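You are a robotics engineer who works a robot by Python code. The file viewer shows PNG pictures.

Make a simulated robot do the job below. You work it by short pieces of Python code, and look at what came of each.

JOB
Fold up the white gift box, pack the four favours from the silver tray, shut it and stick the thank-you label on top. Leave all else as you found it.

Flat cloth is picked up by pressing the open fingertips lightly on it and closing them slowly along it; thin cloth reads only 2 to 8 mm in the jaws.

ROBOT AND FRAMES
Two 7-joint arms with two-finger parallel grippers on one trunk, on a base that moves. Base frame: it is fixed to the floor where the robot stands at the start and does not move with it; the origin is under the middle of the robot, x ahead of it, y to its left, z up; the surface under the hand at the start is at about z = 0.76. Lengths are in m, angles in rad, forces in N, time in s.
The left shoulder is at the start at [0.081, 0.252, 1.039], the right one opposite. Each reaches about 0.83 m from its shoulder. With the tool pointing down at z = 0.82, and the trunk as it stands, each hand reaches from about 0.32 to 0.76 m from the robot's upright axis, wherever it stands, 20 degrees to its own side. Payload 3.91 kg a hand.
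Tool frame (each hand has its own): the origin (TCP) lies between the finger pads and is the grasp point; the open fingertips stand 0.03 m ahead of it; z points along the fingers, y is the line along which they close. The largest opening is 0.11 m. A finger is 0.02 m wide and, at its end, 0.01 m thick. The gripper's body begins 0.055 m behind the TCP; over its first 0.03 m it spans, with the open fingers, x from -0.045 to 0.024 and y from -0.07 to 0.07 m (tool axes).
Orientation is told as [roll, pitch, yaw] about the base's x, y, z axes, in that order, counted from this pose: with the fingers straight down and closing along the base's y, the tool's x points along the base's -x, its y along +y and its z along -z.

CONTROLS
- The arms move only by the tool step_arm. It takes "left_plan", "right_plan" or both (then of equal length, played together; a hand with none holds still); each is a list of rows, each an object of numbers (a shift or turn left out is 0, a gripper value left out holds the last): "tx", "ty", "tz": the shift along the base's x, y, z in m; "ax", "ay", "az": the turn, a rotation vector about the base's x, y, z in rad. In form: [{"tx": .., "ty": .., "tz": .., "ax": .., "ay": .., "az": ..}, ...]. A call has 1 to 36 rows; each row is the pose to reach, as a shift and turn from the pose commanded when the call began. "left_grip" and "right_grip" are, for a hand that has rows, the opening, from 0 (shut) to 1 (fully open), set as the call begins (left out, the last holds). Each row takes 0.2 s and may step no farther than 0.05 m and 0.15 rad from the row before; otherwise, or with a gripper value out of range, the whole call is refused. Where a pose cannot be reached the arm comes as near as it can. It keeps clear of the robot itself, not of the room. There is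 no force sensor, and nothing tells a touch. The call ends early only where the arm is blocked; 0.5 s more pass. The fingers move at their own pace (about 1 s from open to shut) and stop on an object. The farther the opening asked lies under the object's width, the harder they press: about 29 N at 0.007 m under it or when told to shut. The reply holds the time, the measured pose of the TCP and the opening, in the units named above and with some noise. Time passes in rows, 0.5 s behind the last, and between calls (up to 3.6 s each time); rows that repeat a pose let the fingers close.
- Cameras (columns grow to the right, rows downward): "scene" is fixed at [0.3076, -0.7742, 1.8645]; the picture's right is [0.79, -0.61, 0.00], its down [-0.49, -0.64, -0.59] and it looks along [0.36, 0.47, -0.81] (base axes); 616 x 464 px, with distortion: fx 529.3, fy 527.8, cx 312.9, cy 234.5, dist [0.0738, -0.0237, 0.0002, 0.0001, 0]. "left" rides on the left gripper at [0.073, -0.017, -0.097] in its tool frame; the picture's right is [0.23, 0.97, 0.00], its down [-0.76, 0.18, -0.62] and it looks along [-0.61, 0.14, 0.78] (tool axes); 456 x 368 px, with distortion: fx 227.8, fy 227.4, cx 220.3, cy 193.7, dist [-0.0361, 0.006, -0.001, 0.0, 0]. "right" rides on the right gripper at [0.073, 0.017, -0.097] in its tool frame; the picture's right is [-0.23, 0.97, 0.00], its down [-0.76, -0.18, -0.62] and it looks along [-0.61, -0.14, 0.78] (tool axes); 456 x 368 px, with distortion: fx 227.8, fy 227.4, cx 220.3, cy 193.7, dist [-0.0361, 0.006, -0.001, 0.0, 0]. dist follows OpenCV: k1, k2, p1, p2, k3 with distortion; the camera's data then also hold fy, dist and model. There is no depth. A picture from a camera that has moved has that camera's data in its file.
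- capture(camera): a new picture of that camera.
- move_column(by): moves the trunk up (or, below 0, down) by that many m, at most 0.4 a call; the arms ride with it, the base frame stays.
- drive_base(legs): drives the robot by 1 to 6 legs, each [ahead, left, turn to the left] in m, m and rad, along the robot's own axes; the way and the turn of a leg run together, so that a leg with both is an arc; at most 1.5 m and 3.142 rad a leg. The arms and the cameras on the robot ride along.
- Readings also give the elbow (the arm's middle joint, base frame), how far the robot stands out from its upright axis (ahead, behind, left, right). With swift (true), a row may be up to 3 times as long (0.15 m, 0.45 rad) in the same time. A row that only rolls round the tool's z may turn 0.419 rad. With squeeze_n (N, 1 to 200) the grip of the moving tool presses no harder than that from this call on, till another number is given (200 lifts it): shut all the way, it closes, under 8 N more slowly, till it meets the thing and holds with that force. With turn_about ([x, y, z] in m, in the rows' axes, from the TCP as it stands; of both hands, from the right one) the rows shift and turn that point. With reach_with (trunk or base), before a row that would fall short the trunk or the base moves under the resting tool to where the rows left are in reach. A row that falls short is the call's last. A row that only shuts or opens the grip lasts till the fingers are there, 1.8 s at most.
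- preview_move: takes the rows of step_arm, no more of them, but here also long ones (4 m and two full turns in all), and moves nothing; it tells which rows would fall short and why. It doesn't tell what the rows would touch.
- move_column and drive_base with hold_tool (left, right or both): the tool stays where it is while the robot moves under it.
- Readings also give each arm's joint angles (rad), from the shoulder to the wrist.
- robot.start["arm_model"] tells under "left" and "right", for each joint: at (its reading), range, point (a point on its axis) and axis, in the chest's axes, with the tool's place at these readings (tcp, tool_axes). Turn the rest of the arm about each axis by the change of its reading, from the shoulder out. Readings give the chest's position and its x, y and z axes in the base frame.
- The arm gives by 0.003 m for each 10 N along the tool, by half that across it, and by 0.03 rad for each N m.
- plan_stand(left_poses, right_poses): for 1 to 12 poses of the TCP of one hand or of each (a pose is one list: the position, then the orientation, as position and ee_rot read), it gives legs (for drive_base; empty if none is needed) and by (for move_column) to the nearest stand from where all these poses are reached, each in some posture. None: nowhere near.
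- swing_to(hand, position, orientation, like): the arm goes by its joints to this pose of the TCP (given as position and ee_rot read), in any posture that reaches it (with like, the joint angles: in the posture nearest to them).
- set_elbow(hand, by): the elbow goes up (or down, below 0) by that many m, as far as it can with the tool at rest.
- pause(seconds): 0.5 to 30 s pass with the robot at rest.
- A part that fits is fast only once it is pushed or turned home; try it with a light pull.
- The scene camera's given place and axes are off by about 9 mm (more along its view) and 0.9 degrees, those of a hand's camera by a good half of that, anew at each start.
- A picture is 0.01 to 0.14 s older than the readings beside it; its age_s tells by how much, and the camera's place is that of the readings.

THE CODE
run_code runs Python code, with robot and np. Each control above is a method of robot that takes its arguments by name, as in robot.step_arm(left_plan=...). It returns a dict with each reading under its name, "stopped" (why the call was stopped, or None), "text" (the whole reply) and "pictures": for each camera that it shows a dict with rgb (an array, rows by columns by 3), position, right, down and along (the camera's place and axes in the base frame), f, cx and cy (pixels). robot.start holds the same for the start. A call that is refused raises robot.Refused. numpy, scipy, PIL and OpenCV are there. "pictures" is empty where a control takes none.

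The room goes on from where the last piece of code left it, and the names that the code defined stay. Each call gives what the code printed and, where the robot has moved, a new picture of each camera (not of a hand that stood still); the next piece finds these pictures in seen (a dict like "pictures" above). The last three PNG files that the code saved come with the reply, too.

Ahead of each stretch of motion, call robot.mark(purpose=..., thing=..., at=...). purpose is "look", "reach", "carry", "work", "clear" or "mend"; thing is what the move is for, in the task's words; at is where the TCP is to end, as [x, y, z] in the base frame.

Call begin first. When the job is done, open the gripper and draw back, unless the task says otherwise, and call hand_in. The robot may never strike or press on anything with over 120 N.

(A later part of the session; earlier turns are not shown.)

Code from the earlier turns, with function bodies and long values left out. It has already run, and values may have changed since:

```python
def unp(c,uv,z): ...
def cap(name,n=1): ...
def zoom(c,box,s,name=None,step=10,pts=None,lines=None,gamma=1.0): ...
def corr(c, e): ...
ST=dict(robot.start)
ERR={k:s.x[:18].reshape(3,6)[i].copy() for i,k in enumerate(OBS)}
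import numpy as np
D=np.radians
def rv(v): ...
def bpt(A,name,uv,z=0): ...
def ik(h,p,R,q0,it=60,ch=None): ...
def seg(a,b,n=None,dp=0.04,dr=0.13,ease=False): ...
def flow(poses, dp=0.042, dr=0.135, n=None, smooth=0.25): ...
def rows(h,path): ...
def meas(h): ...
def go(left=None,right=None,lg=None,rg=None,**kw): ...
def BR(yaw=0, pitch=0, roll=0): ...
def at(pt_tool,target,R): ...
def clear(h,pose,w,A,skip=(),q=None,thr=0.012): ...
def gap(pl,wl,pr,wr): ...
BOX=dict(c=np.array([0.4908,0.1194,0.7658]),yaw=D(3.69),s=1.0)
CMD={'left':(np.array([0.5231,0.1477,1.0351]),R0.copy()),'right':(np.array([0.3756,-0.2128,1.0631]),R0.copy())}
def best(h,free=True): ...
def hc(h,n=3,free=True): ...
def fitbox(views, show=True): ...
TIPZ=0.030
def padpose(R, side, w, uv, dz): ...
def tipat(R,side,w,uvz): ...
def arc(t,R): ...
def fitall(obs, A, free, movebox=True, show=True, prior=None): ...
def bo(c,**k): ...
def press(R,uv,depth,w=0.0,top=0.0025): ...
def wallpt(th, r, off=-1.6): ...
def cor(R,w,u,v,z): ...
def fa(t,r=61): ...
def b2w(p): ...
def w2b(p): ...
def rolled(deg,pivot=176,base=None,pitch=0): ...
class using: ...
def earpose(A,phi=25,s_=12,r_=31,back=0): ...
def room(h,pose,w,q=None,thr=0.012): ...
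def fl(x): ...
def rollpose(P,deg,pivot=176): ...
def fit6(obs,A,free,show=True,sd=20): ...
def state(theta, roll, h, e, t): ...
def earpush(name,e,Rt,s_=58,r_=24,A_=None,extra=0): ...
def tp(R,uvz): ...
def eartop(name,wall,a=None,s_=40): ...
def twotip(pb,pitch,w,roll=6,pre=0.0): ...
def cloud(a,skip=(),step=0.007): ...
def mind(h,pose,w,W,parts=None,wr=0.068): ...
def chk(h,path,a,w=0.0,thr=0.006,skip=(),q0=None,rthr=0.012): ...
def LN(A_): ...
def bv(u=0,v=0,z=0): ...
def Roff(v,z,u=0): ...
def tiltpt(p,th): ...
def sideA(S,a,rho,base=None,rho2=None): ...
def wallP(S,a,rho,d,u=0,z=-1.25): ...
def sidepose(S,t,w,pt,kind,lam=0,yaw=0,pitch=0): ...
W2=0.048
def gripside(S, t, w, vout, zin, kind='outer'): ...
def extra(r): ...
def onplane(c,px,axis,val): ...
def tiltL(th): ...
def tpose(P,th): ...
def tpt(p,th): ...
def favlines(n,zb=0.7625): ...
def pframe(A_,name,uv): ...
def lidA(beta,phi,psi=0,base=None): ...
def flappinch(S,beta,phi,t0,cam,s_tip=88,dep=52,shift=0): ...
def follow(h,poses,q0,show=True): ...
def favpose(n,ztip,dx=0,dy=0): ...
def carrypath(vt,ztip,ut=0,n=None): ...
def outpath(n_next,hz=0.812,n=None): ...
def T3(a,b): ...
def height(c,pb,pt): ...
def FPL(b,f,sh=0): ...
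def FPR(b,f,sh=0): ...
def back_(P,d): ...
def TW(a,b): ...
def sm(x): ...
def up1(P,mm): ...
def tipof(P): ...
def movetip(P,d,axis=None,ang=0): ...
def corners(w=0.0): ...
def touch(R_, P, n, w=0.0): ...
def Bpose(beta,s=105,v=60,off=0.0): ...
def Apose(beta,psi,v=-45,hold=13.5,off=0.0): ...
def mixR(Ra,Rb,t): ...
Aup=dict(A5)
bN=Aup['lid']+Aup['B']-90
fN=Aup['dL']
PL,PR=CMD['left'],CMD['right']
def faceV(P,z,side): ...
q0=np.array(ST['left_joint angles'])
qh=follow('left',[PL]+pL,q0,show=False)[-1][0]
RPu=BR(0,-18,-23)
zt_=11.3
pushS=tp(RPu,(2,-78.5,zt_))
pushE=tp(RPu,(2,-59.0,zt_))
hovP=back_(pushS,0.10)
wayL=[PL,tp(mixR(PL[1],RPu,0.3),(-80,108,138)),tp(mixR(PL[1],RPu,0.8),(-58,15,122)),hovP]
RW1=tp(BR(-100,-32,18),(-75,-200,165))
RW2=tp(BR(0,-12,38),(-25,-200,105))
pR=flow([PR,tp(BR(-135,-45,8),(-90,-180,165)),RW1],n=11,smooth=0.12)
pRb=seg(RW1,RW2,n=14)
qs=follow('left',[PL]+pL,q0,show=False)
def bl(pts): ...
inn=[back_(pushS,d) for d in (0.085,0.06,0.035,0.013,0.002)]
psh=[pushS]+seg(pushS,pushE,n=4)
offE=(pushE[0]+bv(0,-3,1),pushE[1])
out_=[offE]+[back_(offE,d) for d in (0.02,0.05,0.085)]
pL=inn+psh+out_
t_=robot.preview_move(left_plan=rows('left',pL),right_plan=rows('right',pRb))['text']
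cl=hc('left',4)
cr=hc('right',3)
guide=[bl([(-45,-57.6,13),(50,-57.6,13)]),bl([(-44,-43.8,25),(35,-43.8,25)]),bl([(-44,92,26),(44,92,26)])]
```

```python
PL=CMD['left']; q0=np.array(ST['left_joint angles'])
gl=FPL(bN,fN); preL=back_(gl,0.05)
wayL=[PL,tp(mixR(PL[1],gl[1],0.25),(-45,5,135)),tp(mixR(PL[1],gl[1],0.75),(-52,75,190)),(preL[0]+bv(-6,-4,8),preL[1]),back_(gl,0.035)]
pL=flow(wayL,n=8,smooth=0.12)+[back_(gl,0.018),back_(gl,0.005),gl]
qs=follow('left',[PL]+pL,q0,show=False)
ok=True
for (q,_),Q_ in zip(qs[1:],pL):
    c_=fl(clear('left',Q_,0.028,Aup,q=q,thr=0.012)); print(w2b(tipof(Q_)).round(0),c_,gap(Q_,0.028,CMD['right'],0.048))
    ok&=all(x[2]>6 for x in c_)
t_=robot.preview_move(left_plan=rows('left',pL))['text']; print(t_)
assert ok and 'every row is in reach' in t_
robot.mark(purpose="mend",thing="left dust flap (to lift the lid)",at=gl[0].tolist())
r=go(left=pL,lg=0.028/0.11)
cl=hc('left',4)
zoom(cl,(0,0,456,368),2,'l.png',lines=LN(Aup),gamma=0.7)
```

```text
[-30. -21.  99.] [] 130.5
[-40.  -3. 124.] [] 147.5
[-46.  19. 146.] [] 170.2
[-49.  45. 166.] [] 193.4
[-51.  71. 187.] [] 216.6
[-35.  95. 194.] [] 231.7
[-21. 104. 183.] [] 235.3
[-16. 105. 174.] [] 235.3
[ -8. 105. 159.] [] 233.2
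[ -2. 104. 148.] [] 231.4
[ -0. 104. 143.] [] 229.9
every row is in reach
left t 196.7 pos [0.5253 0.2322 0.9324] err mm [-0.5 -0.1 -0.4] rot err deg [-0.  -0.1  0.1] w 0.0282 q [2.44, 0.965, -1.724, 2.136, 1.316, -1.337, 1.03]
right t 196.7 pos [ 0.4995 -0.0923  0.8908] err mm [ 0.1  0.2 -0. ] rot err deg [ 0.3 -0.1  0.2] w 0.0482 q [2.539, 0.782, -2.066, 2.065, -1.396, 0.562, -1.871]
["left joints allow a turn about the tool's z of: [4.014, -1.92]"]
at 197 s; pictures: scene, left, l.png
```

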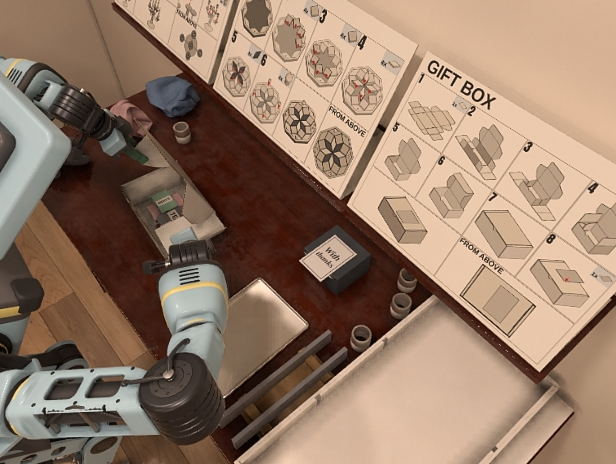

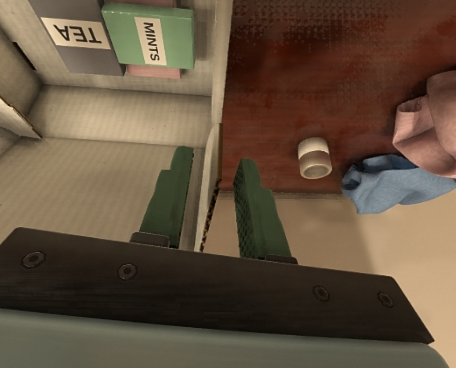

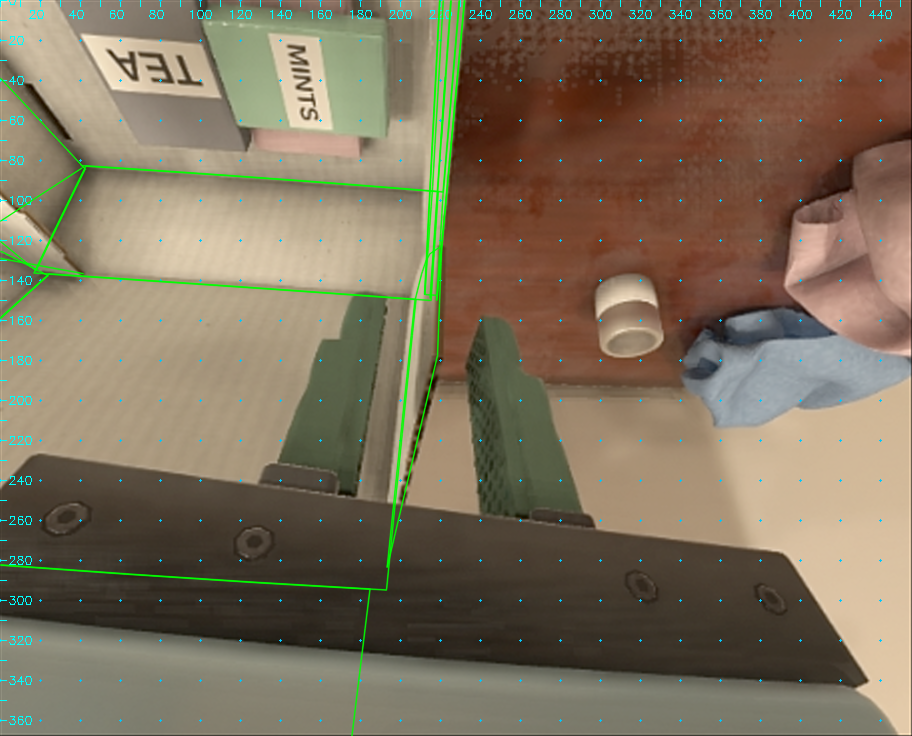

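```python
r=go(left=[gl],lg=0.0,squeeze_n=200)
assert r['left_gripper_width']<0.005
def dn(P,mm): return (P[0]-np.array([0,0,mm*1e-3]),P[1])
kL=[(bN,85),(16,86),(11,86),(6,83),(3,76),(2,69),(2,63),(2,60)]
pL=[dn(FPL(b,f),d) for (b,f),d in zip(kL,(0,0,0,0,0.3,0.7,1,1.2))]
U0=-15; PIT=-15
def gripR(t,outer,w=W2,u=U0):
    R_=BR(0,PIT,t)
    return at(np.array([0,-w/2,TIPZ]),b2w(np.array([u,outer[0],outer[1]])),R_)
G0=gripR(40,(-160,58))
pR=seg(CMD['right'],G0,n=8)
Ao=dict(Aup); Ao.update(lid=2+90-Aup['B'],dL=60)
for Q_,P_,(b,f) in zip(pL,pR,kL):
    a_=dict(Aup); a_.update(lid=b+90-Aup['B'],dL=f)
    print(w2b(tipof(P_)).round(0),fl(clear('right',P_,W2,a_,thr=0.012)),fl(room('right',P_,W2)))
t_=robot.preview_move(left_plan=rows('left',pL),right_plan=rows('right',pR))['text']; print(t_)
assert 'every row is in reach' in t_
robot.mark(purpose="mend",thing="lid of the gift box (off the side walls)",at=pL[-1][0].tolist())
r=go(left=pL,right=pR)
cl=hc('left',4,False); cr=hc('right',4); cs=corr(cap('scene',3),ERR['scene'])
zoom(cl,(0,0,456,368),2,'l.png',lines=LN(Ao),gamma=0.7)
zoom(cr,(0,0,456,368),2,'r.png',lines=LN(Ao),gamma=0.7)
zoom(cs,(85,85,255,275),5,'s.png',gamma=0.8,lines=LN(Ao))
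```

```text
left t 197.2 pos [0.5253 0.2321 0.9324] err mm [-0.5 -0.2 -0.4] rot err deg [ 0.1 -0.1  0.1] w 0.0027 q [2.438, 0.965, -1.724, 2.136, 1.316, -1.337, 1.03]
right t 197.2 pos [ 0.4995 -0.0924  0.8908] err mm [ 0.1  0.1 -0. ] rot err deg [ 0.3 -0.1  0.1] w 0.0482 q [2.539, 0.784, -2.066, 2.065, -1.396, 0.562, -1.871]
["left joints allow a turn about the tool's z of: [4.014, -1.92]"]
[ -24. -193.  101.] [] []
[ -22. -185.   97.] [] []
[ -21. -178.   93.] [] []
[ -20. -171.   89.] [] []
[ -19. -164.   85.] [] []
[ -17. -156.   81.] [] []
[ -16. -149.   77.] [] []
[ -15. -142.   73.] [('oR', 'f-', 11.5), ('rR', 'f-', 11.8)] []
every row is in reach
left t 199.3 pos [0.5656 0.2521 0.9555] err mm [-0.1  1.1 -0.1] rot err deg [-0.2 -0.2 -0. ] w 0.0023 q [2.438, 0.838, -1.663, 1.703, 1.705, -1.501, 0.312]
right t 199.3 pos [ 0.5108 -0.0333  0.858 ] err mm [1.2 1.3 0. ] rot err deg [-0.   0.3 -0.2] w 0.0482 q [2.463, 0.6, -2.082, 2.014, -1.745, 0.454, -1.485]
["left joints allow a turn about the tool's z of: [3.316, -2.618]", "right joints allow a turn about the tool's z of: [4.712, -2.793]"]
at 199 s; pictures: scene, right, left, l.png, r.png, s.png
```

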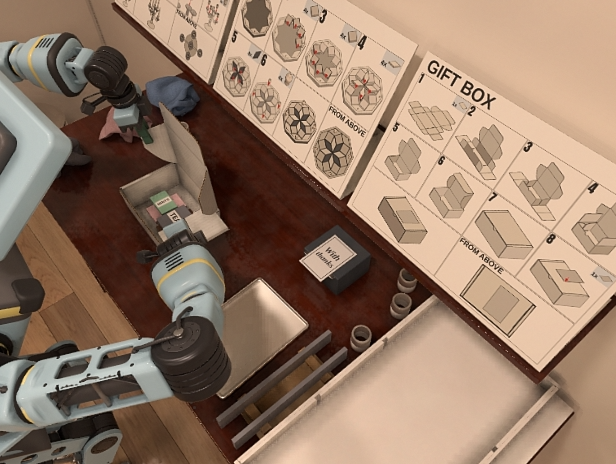

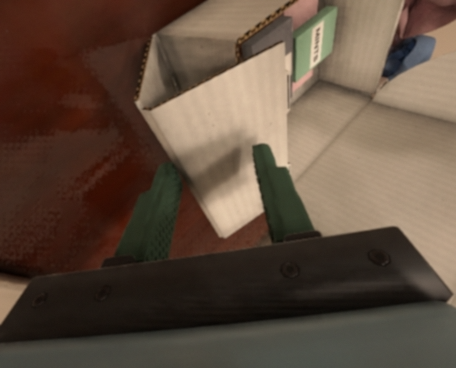

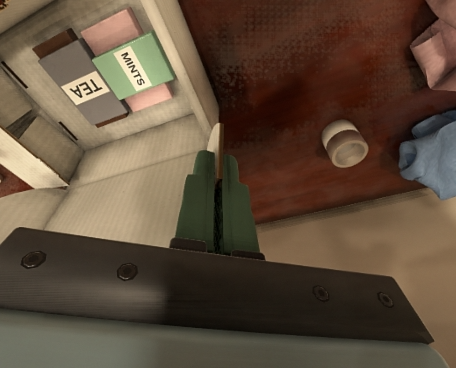

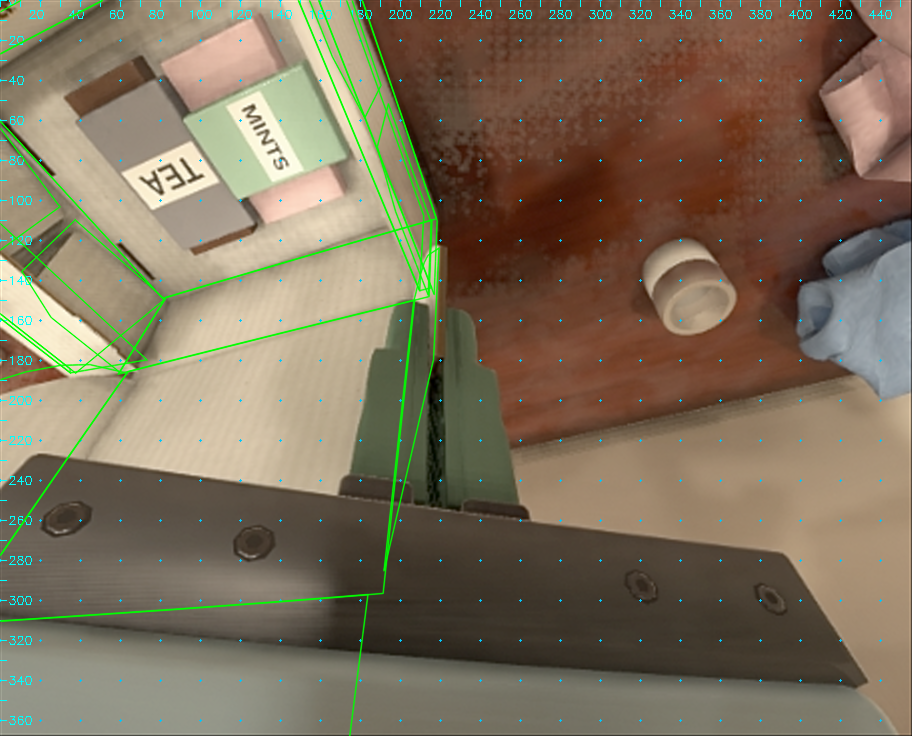

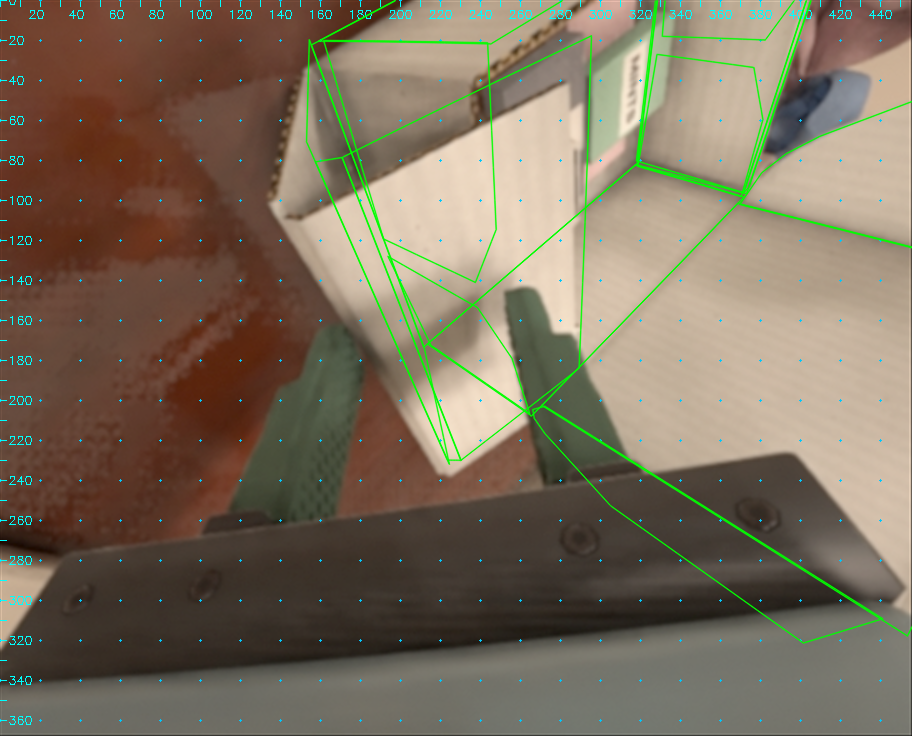

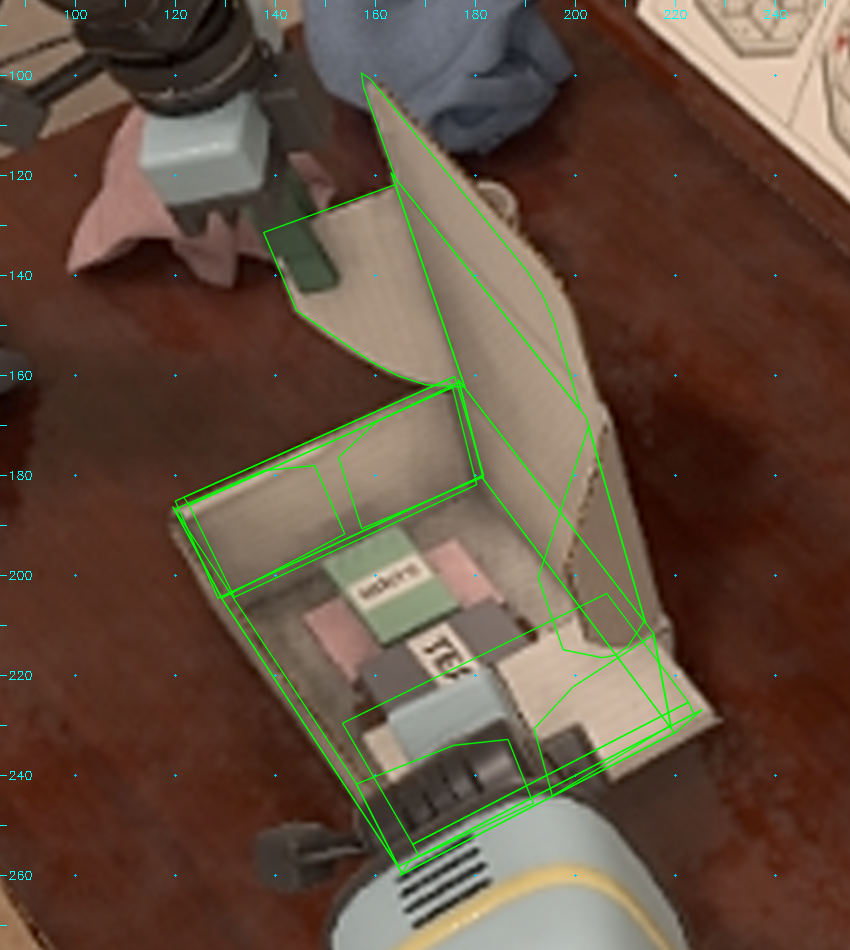

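```python
zoom(cr,(120,0,420,250),3,'r.png',gamma=0.7)
zoom(cl,(0,0,240,220),4,'l.png',gamma=0.7)
zoom(cs,(110,140,240,260),7,'s.png',gamma=0.8)
```

```text
at 199 s; pictures: r.png, l.png, s.png
```

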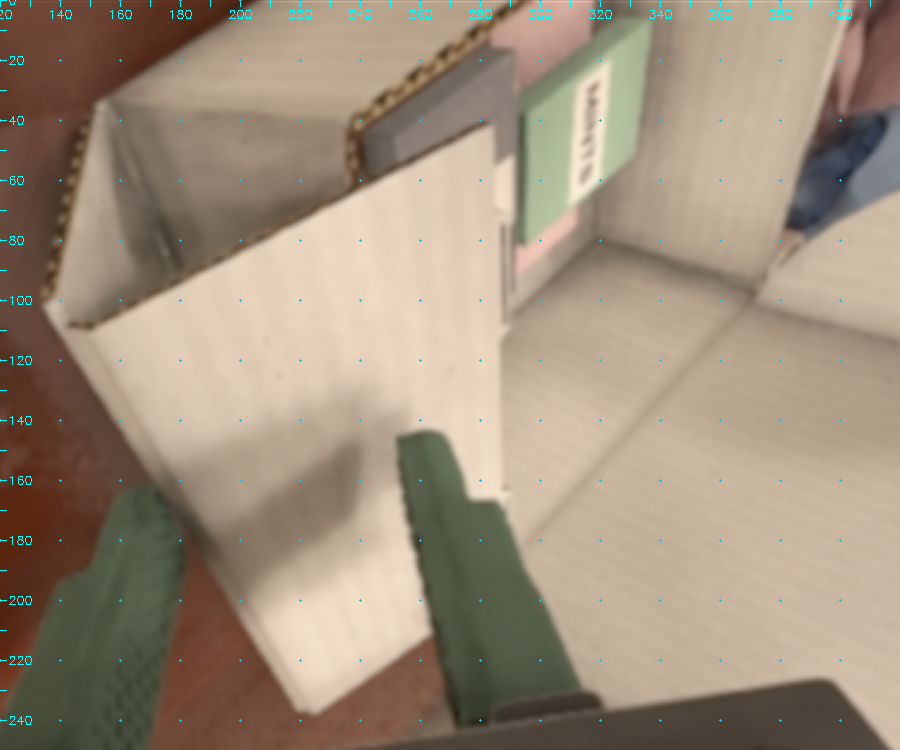

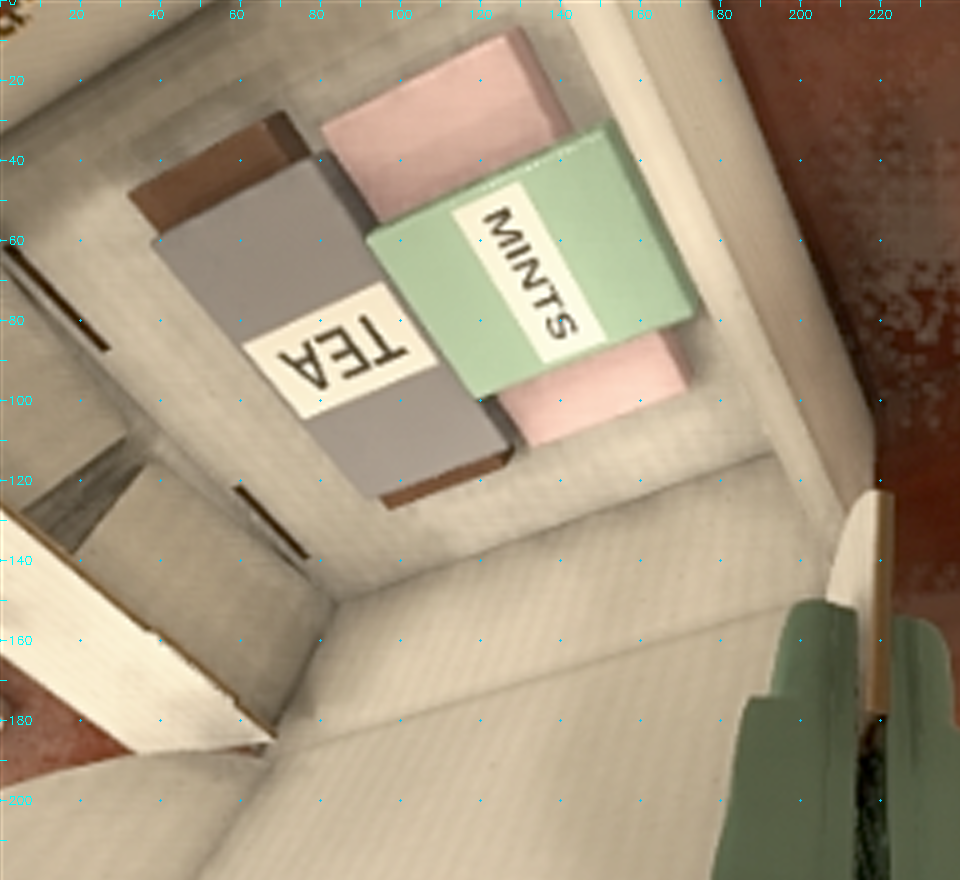

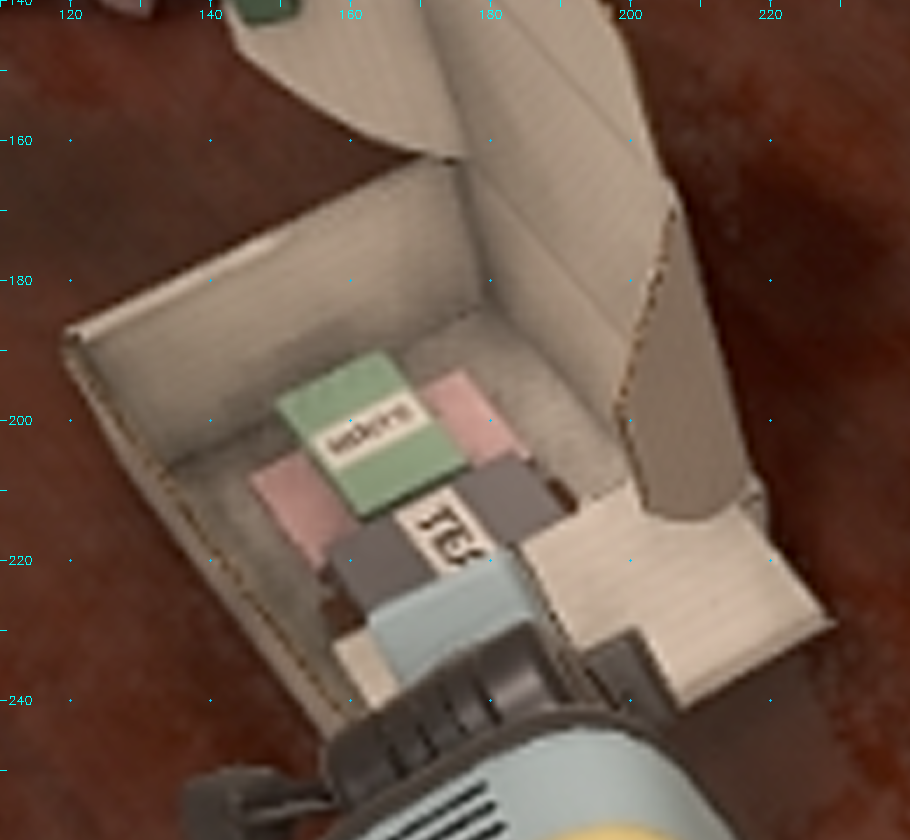

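```python
ob=bo(cl,sRf0=(1.5,62),sRf1=(26.5,87.3),sRb0=(59.3,121.7),sRb1=(76,139))
ob+=[(cl,'base',(74.7,-103,1.25),(84,150.3)),(cr,'base',(74.7,100,1.25),(319.5,81)),(cr,'base',(-76,-108,0),(153,34)),(cs,'oL',(-77.5,185.5,-1.25),(119.3,187.5)),
     (cr,'oR',(-77.5,-185.5,0),(135,101)),(cs,'oR',(77.5,-185.5,0),(229,229)),(cr,'iR',(-70.5,-267.3,0),(284.5,41)),(cl,'iR',(70.5,-267.3,0),(68.5,184.5)),(cr,'iR',(73,-192,0),(224,237.5)),(cr,'iR',(-73,-192,0),(151,109)),
     (cr,'F',(-153,-104.5,0),(238,42)),(cs,'F',(-153,104.5,0),(119.5,189.5)),(cr,'lid',(153.7,96.5,0),(370,99)),
     (cs,'dR',(272.7,-166.2,0),(198,198.5)),(cs,'dR',(219,-165.7,0),(202,213)),(cs,'dR',(297,-96.8,0),(206.3,169)),(cs,'dL',(219,165.7,0),(143.5,147.5)),(cl,'dL',(219,165.7,0),(220.5,123)),(cl,'dL',(272.7,166.2,0),(219,178))]
Ao=fitall(ob,Ao,['F','B','lid','dL','dR','oR','rR','iR'])
print('iR edge',w2b(bpt(Ao,'iR',(0,-267.3))).round(1),'ridge',w2b(bpt(Ao,'oR',(0,-185.5))).round(1))
print('tea',[w2b(unp(cl,p,BOX['c'][2]+0.026)).round(1) for p in [(37.5,60.5),(91.5,124.3),(79,39),(126,112)]])
print('choc',[w2b(unp(cl,p,BOX['c'][2]+0.014)).round(1) for p in [(32,48.3),(97,127.3)]])
print('mints',[w2b(unp(cl,p,BOX['c'][2]+0.027)).round(1) for p in [(151,33),(173.5,79)]])
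zoom(cr,(120,0,420,250),3,'r.png',gamma=0.7,lines=LN(Ao))
zoom(cl,(0,0,240,220),4,'l.png',gamma=0.7,lines=LN(Ao))
```

```text
box [0.5371 0.1236] 1.16 {'F': np.float64(87.6), 'B': np.float64(86.7), 'lid': np.float64(4.7), 'dL': np.float64(56.9), 'dR': np.float64(49.8), 'oR': np.float64(51.4), 'rR': np.float64(55.7), 'iR': np.float64(58.6)} res [ 0.7  0.3  0.7  1.   0.3  0.4  1.1  1.2  1.7  0.2 -2.6 -0.9 -1.4  1.7
 -0.3 -0.3 -0.1 -1.9  0.2 -1.3 -0.2 -0.8  0.3  1.3  0.3 -0.9 -1.2 -0.1
 -0.2  0.  -0.2 -0.7 -0.6  0.8 -0.3  0.3  0.2  0.4 -0.6 -0.5 -0.1 -0.8
  0.3 -1.2 -0.3  0.8]
iR edge [  0.  -81.4  85.4] ridge [  -0.  -156.3   60.6]
tea [array([-43.4, -40.9,  25.8]), array([ 33.9, -41.6,  25.8]), array([-42.8,  13.5,  25.8]), array([35.1,  9.3, 25.8])]
choc [array([-53.5, -45.9,  13.9]), array([ 44.1, -47.8,  13.9])]
mints [array([-23. ,  80.6,  26.8]), array([20.6, 80.3, 26.8])]
at 199 s; pictures: r.png, l.png
```

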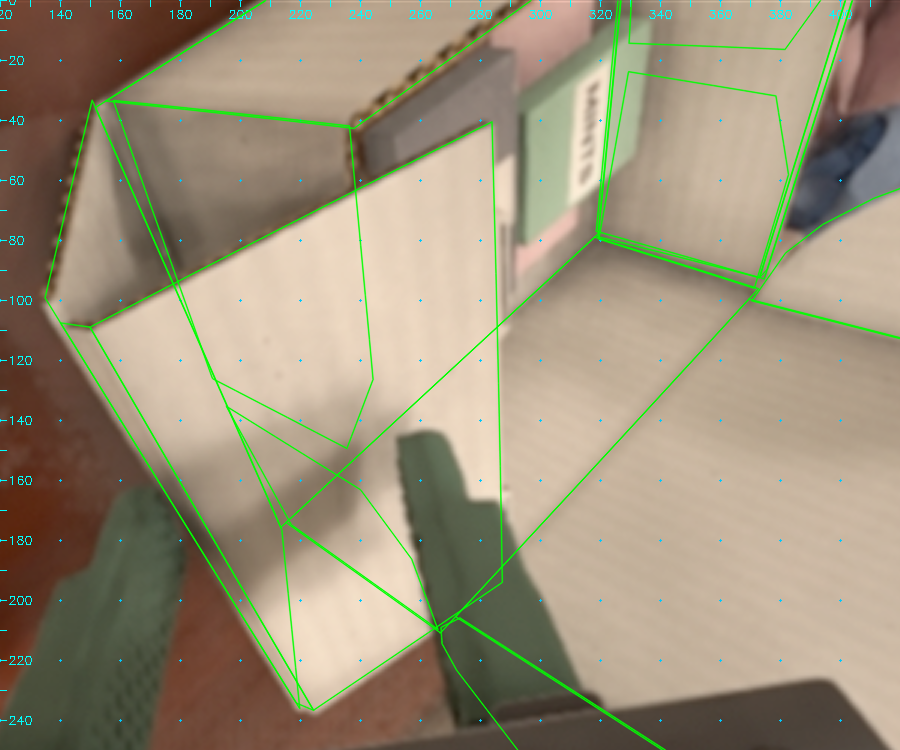

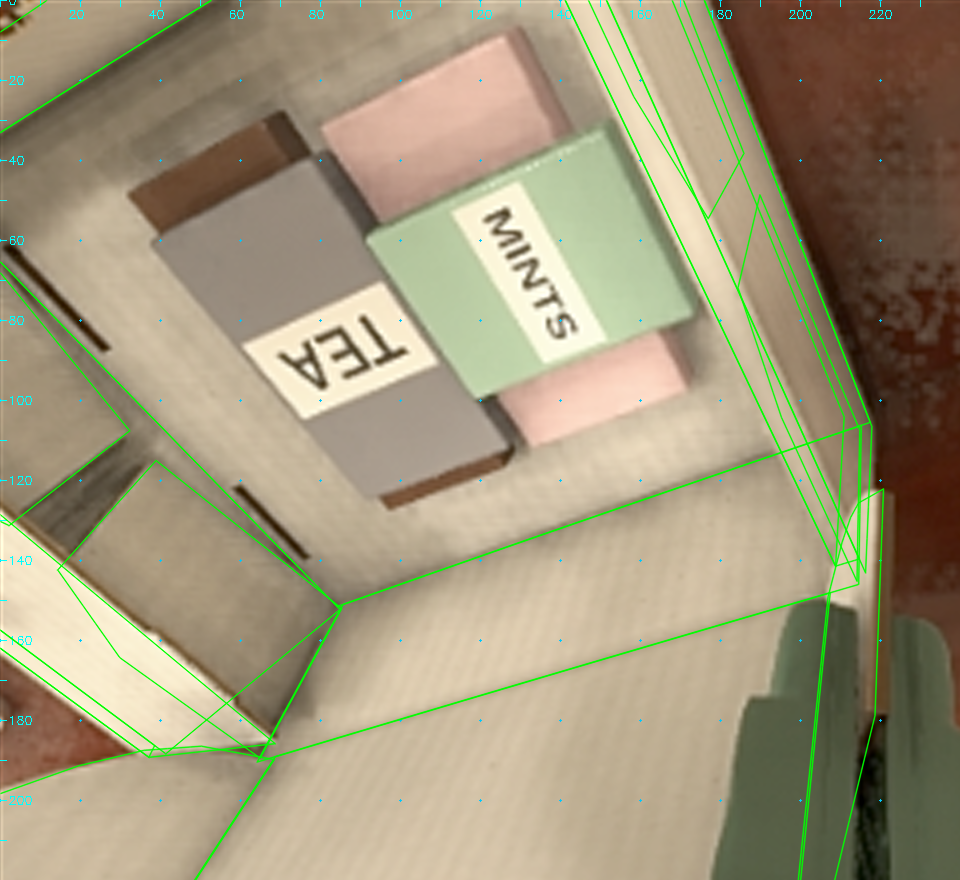

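```python
Aup=dict(Ao)
def gripR2(t,vout,zin,w=W2): return gripR(t,(-vout,zin-w*1e3*np.sin(D(t))),w)
KM=[gripR(40,(-155,53)),gripR(37,(-146,56)),gripR(33,(-136,59)),gripR(27,(-125.5,60.5)),gripR(23,(-115.5,61.5)),gripR(21,(-111.3,60))]
KM+=[gripR2(*k) for k in [(20,111,68),(18,111,58),(14,111,48),(10,113,39),(5,117,33),(2,120,30)]]
st_=[(51,56),(57,56),(65,54),(75,50),(84,47),(89,47),(90,54),(90,60),(90,65),(90,70),(90,73),(90,75)]
q=np.array(ST['right_joint angles'])
for P_,(a,rho) in zip(KM,st_):
    q,e=ik('right',P_[0],P_[1],q)
    print(w2b(P_[0]+P_[1]@np.array([0,W2/2,TIPZ])).round(0),fl(clear('right',P_,W2,sideA('R',a,rho),skip=('oR','rR','iR','eFR','eBR'),q=q,thr=0.015)),gap(CMD['left'],0.003,P_,W2))
t_=robot.preview_move(right_plan=rows('right',KM))['text']; print(t_)
assert 'every row is in reach' in t_
robot.mark(purpose="mend",thing="right side wall of the gift box",at=KM[-1][0].tolist())
r=go(right=KM)
cl=hc('left',4,False); cr=hc('right',4,False); cs=corr(cap('scene',3),ERR['scene'])
At=sideA('R',90,75)
zoom(cl,(0,0,240,220),4,'l.png',gamma=0.7,lines=LN(At))
zoom(cr,(0,0,456,368),2,'r.png',lines=LN(At),gamma=0.7)
```

```text
[ -15. -119.   84.] [] 205.0
[ -15. -108.   85.] [] 189.3
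[-15. -96.  85.] [] 171.0
[-15. -83.  82.] [] 150.1
[-15. -72.  80.] [] 134.2
[-15. -67.  77.] [] 127.3
[-15. -66.  68.] [] 128.3
[-15. -66.  58.] [] 128.7
[-15. -65.  48.] [] 126.5
[-15. -66.  39.] [] 127.3
[-15. -70.  33.] [] 118.6
[-15. -72.  30.] [] 111.7
every row is in reach
left t 202.1 pos [0.5653 0.2516 0.9555] err mm [-0.4  0.6 -0.1] rot err deg [-0.2 -0.2 -0. ] w 0.0023 q [2.433, 0.838, -1.667, 1.703, 1.703, -1.497, 0.314]
right t 202.1 pos [0.5159 0.0251 0.8201] err mm [-0.3 -0.1 -0.1] rot err deg [ 0.1 -0.  -0. ] w 0.0482 q [2.541, 0.04, -2.15, 1.672, -1.484, 0.949, -1.583]
["right joints allow a turn about the tool's z of: [4.712, -1.396]"]
at 202 s; pictures: scene, right, l.png, r.png
```

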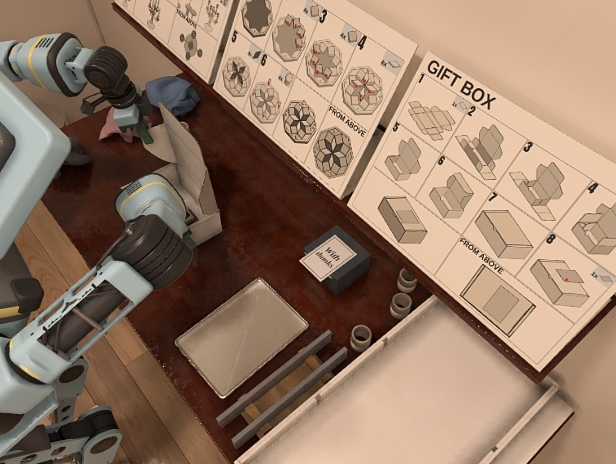

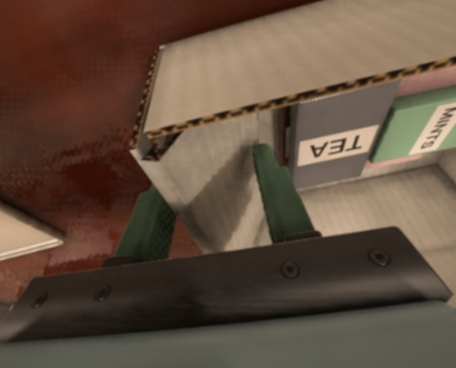

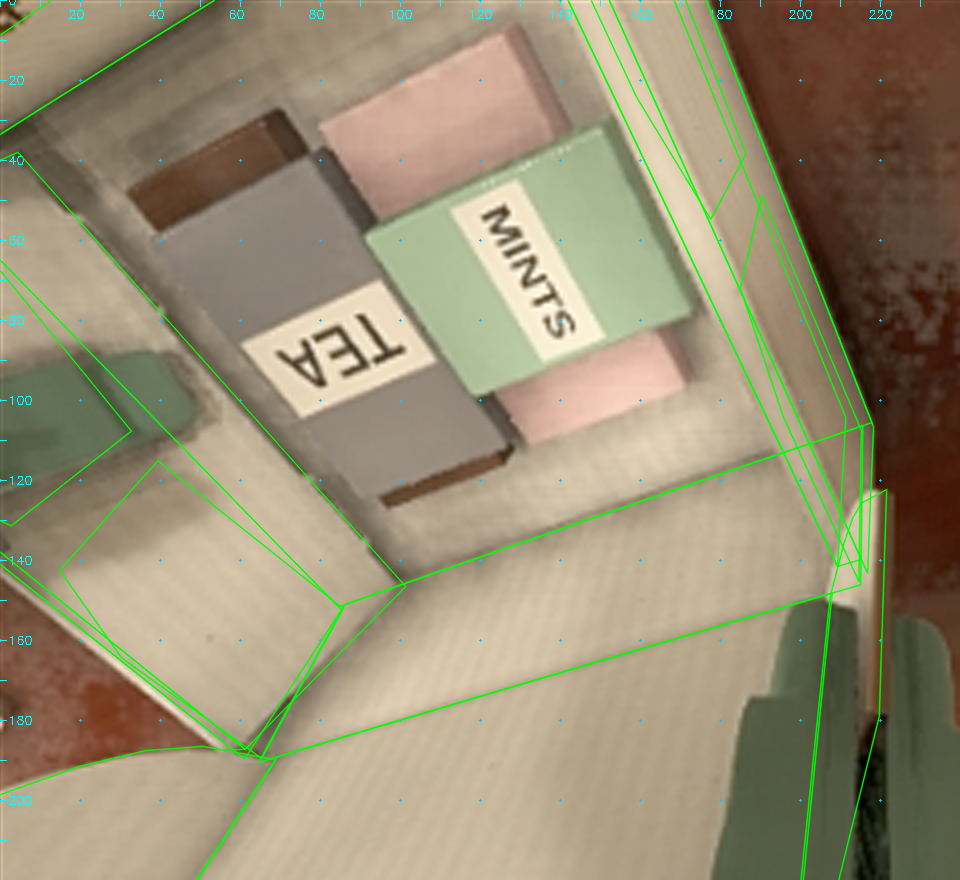

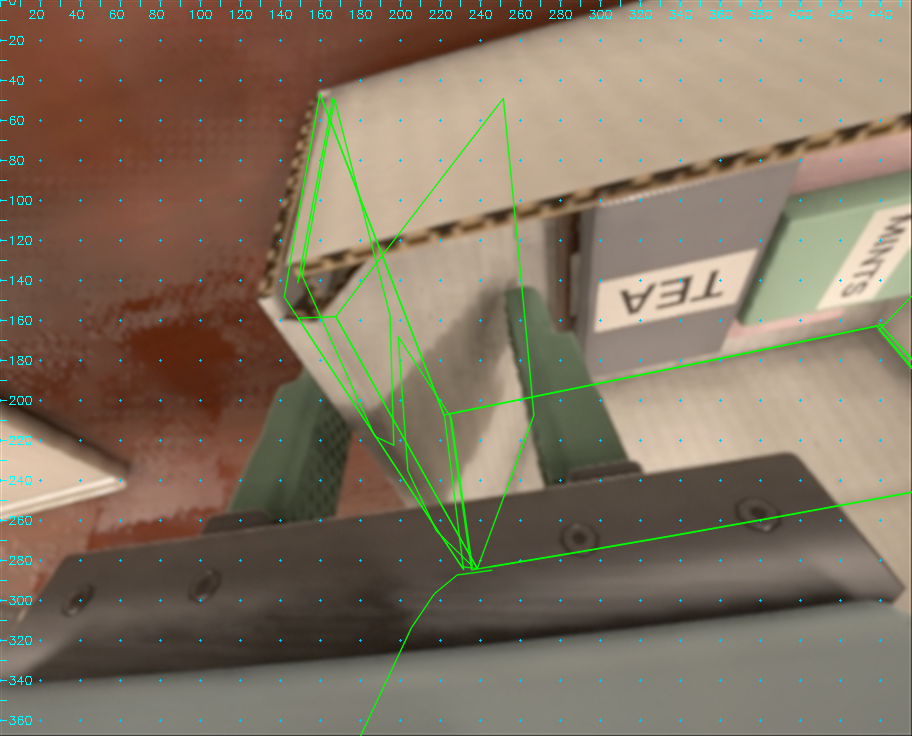

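```python
PCr=tp(BR(0,PIT,0),(U0,-105.0,27))
robot.mark(purpose="mend",thing="tabs of the right inner wall",at=PCr[0].tolist())
r=go(right=[PCr],rg=0.0,squeeze_n=200)
cl=hc('left',6,False); cr=hc('right',6,False)
At=sideA('R',90,90)
zoom(cl,(0,20,140,210),6,'l.png',gamma=0.7)
zoom(cr,(0,0,456,368),2,'r.png',lines=LN(At),gamma=0.7)
```

```text
left t 202.9 pos [0.5658 0.2522 0.9554] err mm [ 0.1  1.2 -0.2] rot err deg [-0.2 -0.4  0.2] w 0.0023 q [2.433, 0.84, -1.667, 1.707, 1.698, -1.494, 0.318]
right t 202.9 pos [0.5162 0.018  0.8179] err mm [-0.1  0.7 -0.2] rot err deg [ 0.  -0.1  0.3] w 0.0087 q [2.546, 0.038, -2.161, 1.677, -1.484, 0.972, -1.593]
["right joints allow a turn about the tool's z of: [4.538, -1.396]"]
at 203 s; pictures: scene, right, l.png, r.png
```

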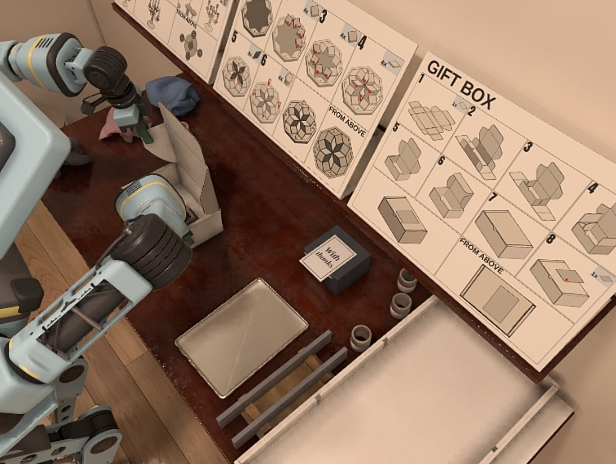

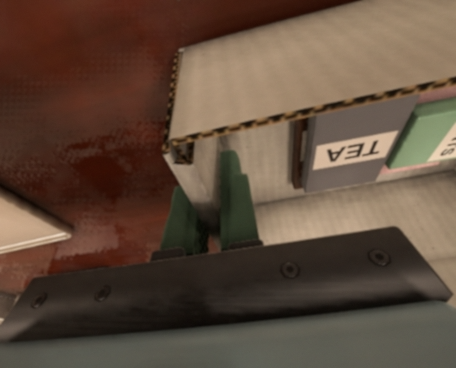

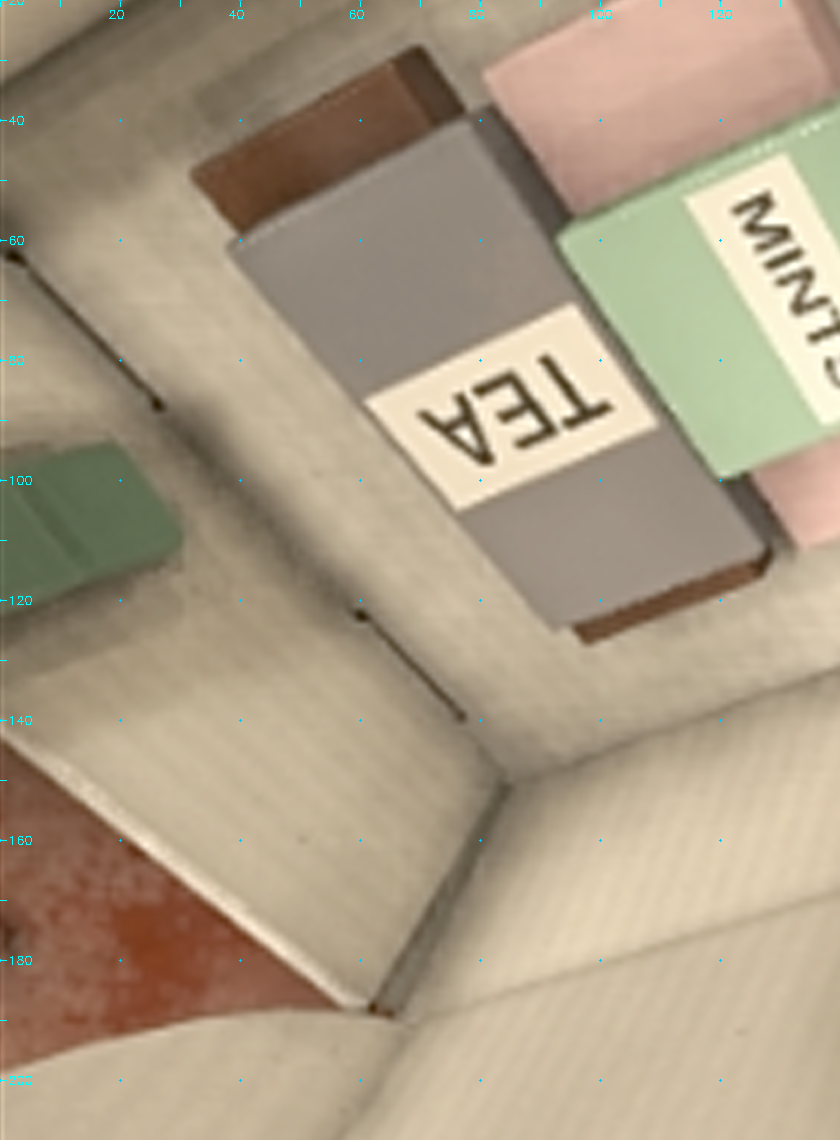

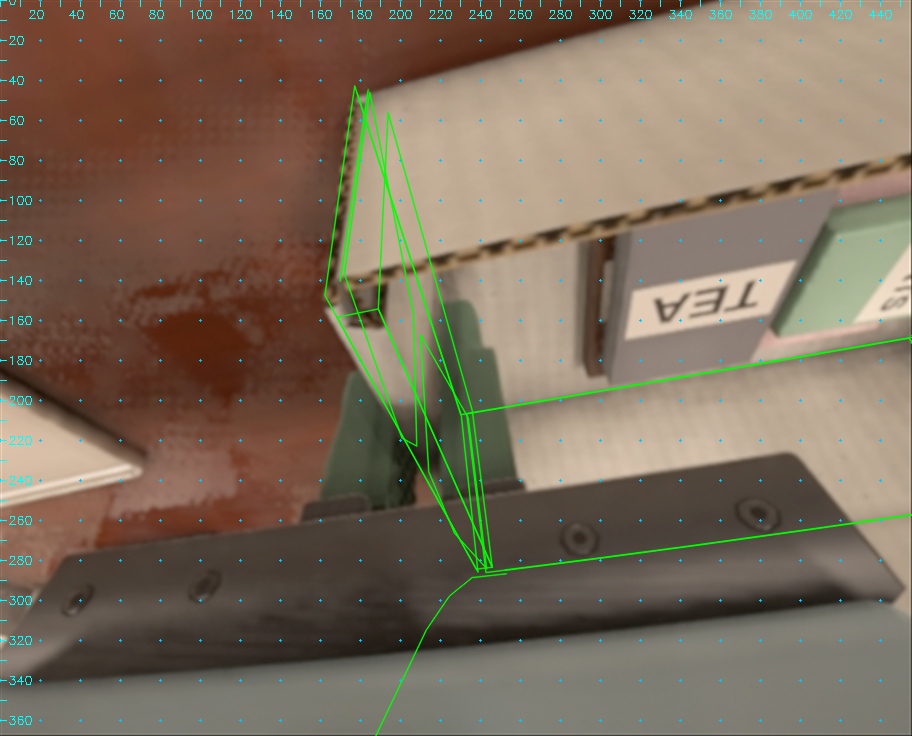

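```python
Aup.update(oR=90,rR=90,iR=90,eBR=90,eFR=90)
RP_=BR(0,PIT,0)
upR=[tp(RP_,(U0,-105,z)) for z in (27,46,70)]+[tp(RP_,(U0,-108,90)),tp(RP_,(U0+3,-117.5,91))]
robot.mark(purpose="mend",thing="top of the right inner wall (tabs home)",at=tp(RP_,(U0+3,-118,75))[0].tolist())
r=go(right=upR,rg=0.024/0.11)
c1_=hc('left',8,False)
zoom(c1_,(0,45,100,160),8,'a.png',gamma=0.7)
dR=[tp(RP_,(U0+3,-118,z)) for z in (84,78,73.5)]
r=go(right=dR)
p_,R_=meas('right'); print(w2b(p_+R_@np.array([0.01,0.017,TIPZ])).round(1))
c2_=hc('left',8,False); cr=hc('right',4,False)
zoom(c2_,(0,45,100,160),8,'b.png',gamma=0.7)
zoom(cr,(0,0,456,368),2,'r.png',lines=LN(Aup),gamma=0.7)
```

```text
left t 204.6 pos [0.5656 0.2518 0.9556] err mm [-0.1  0.8  0. ] rot err deg [-0.2 -0.2  0.1] w 0.0023 q [2.433, 0.838, -1.667, 1.703, 1.702, -1.497, 0.316]
right t 204.6 pos [0.5197 0.005  0.8822] err mm [ 0.1  0.2 -0.4] rot err deg [ 0.1 -0.1 -0. ] w 0.0237 q [2.637, 0.122, -2.073, 1.707, -1.393, 1.072, -1.677]
["right joints allow a turn about the tool's z of: [4.014, -1.222]"]
left t 205.6 pos [0.5645 0.2512 0.9553] err mm [-1.2  0.2 -0.3] rot err deg [-0.1 -0.4  0.1] w 0.0023 q [2.431, 0.838, -1.669, 1.705, 1.698, -1.494, 0.316]
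right t 205.6 pos [0.5197 0.0073 0.8746] err mm [0.1 3.  9.7] rot err deg [ 1.1 -0.4  0.1] w 0.0243 q [2.618, 0.122, -2.079, 1.709, -1.419, 1.049, -1.662]
["right joints allow a turn about the tool's z of: [4.363, -1.222]"]
[-21.3 -97.6  80.8]
at 206 s; pictures: scene, right, a.png, b.png, r.png
```

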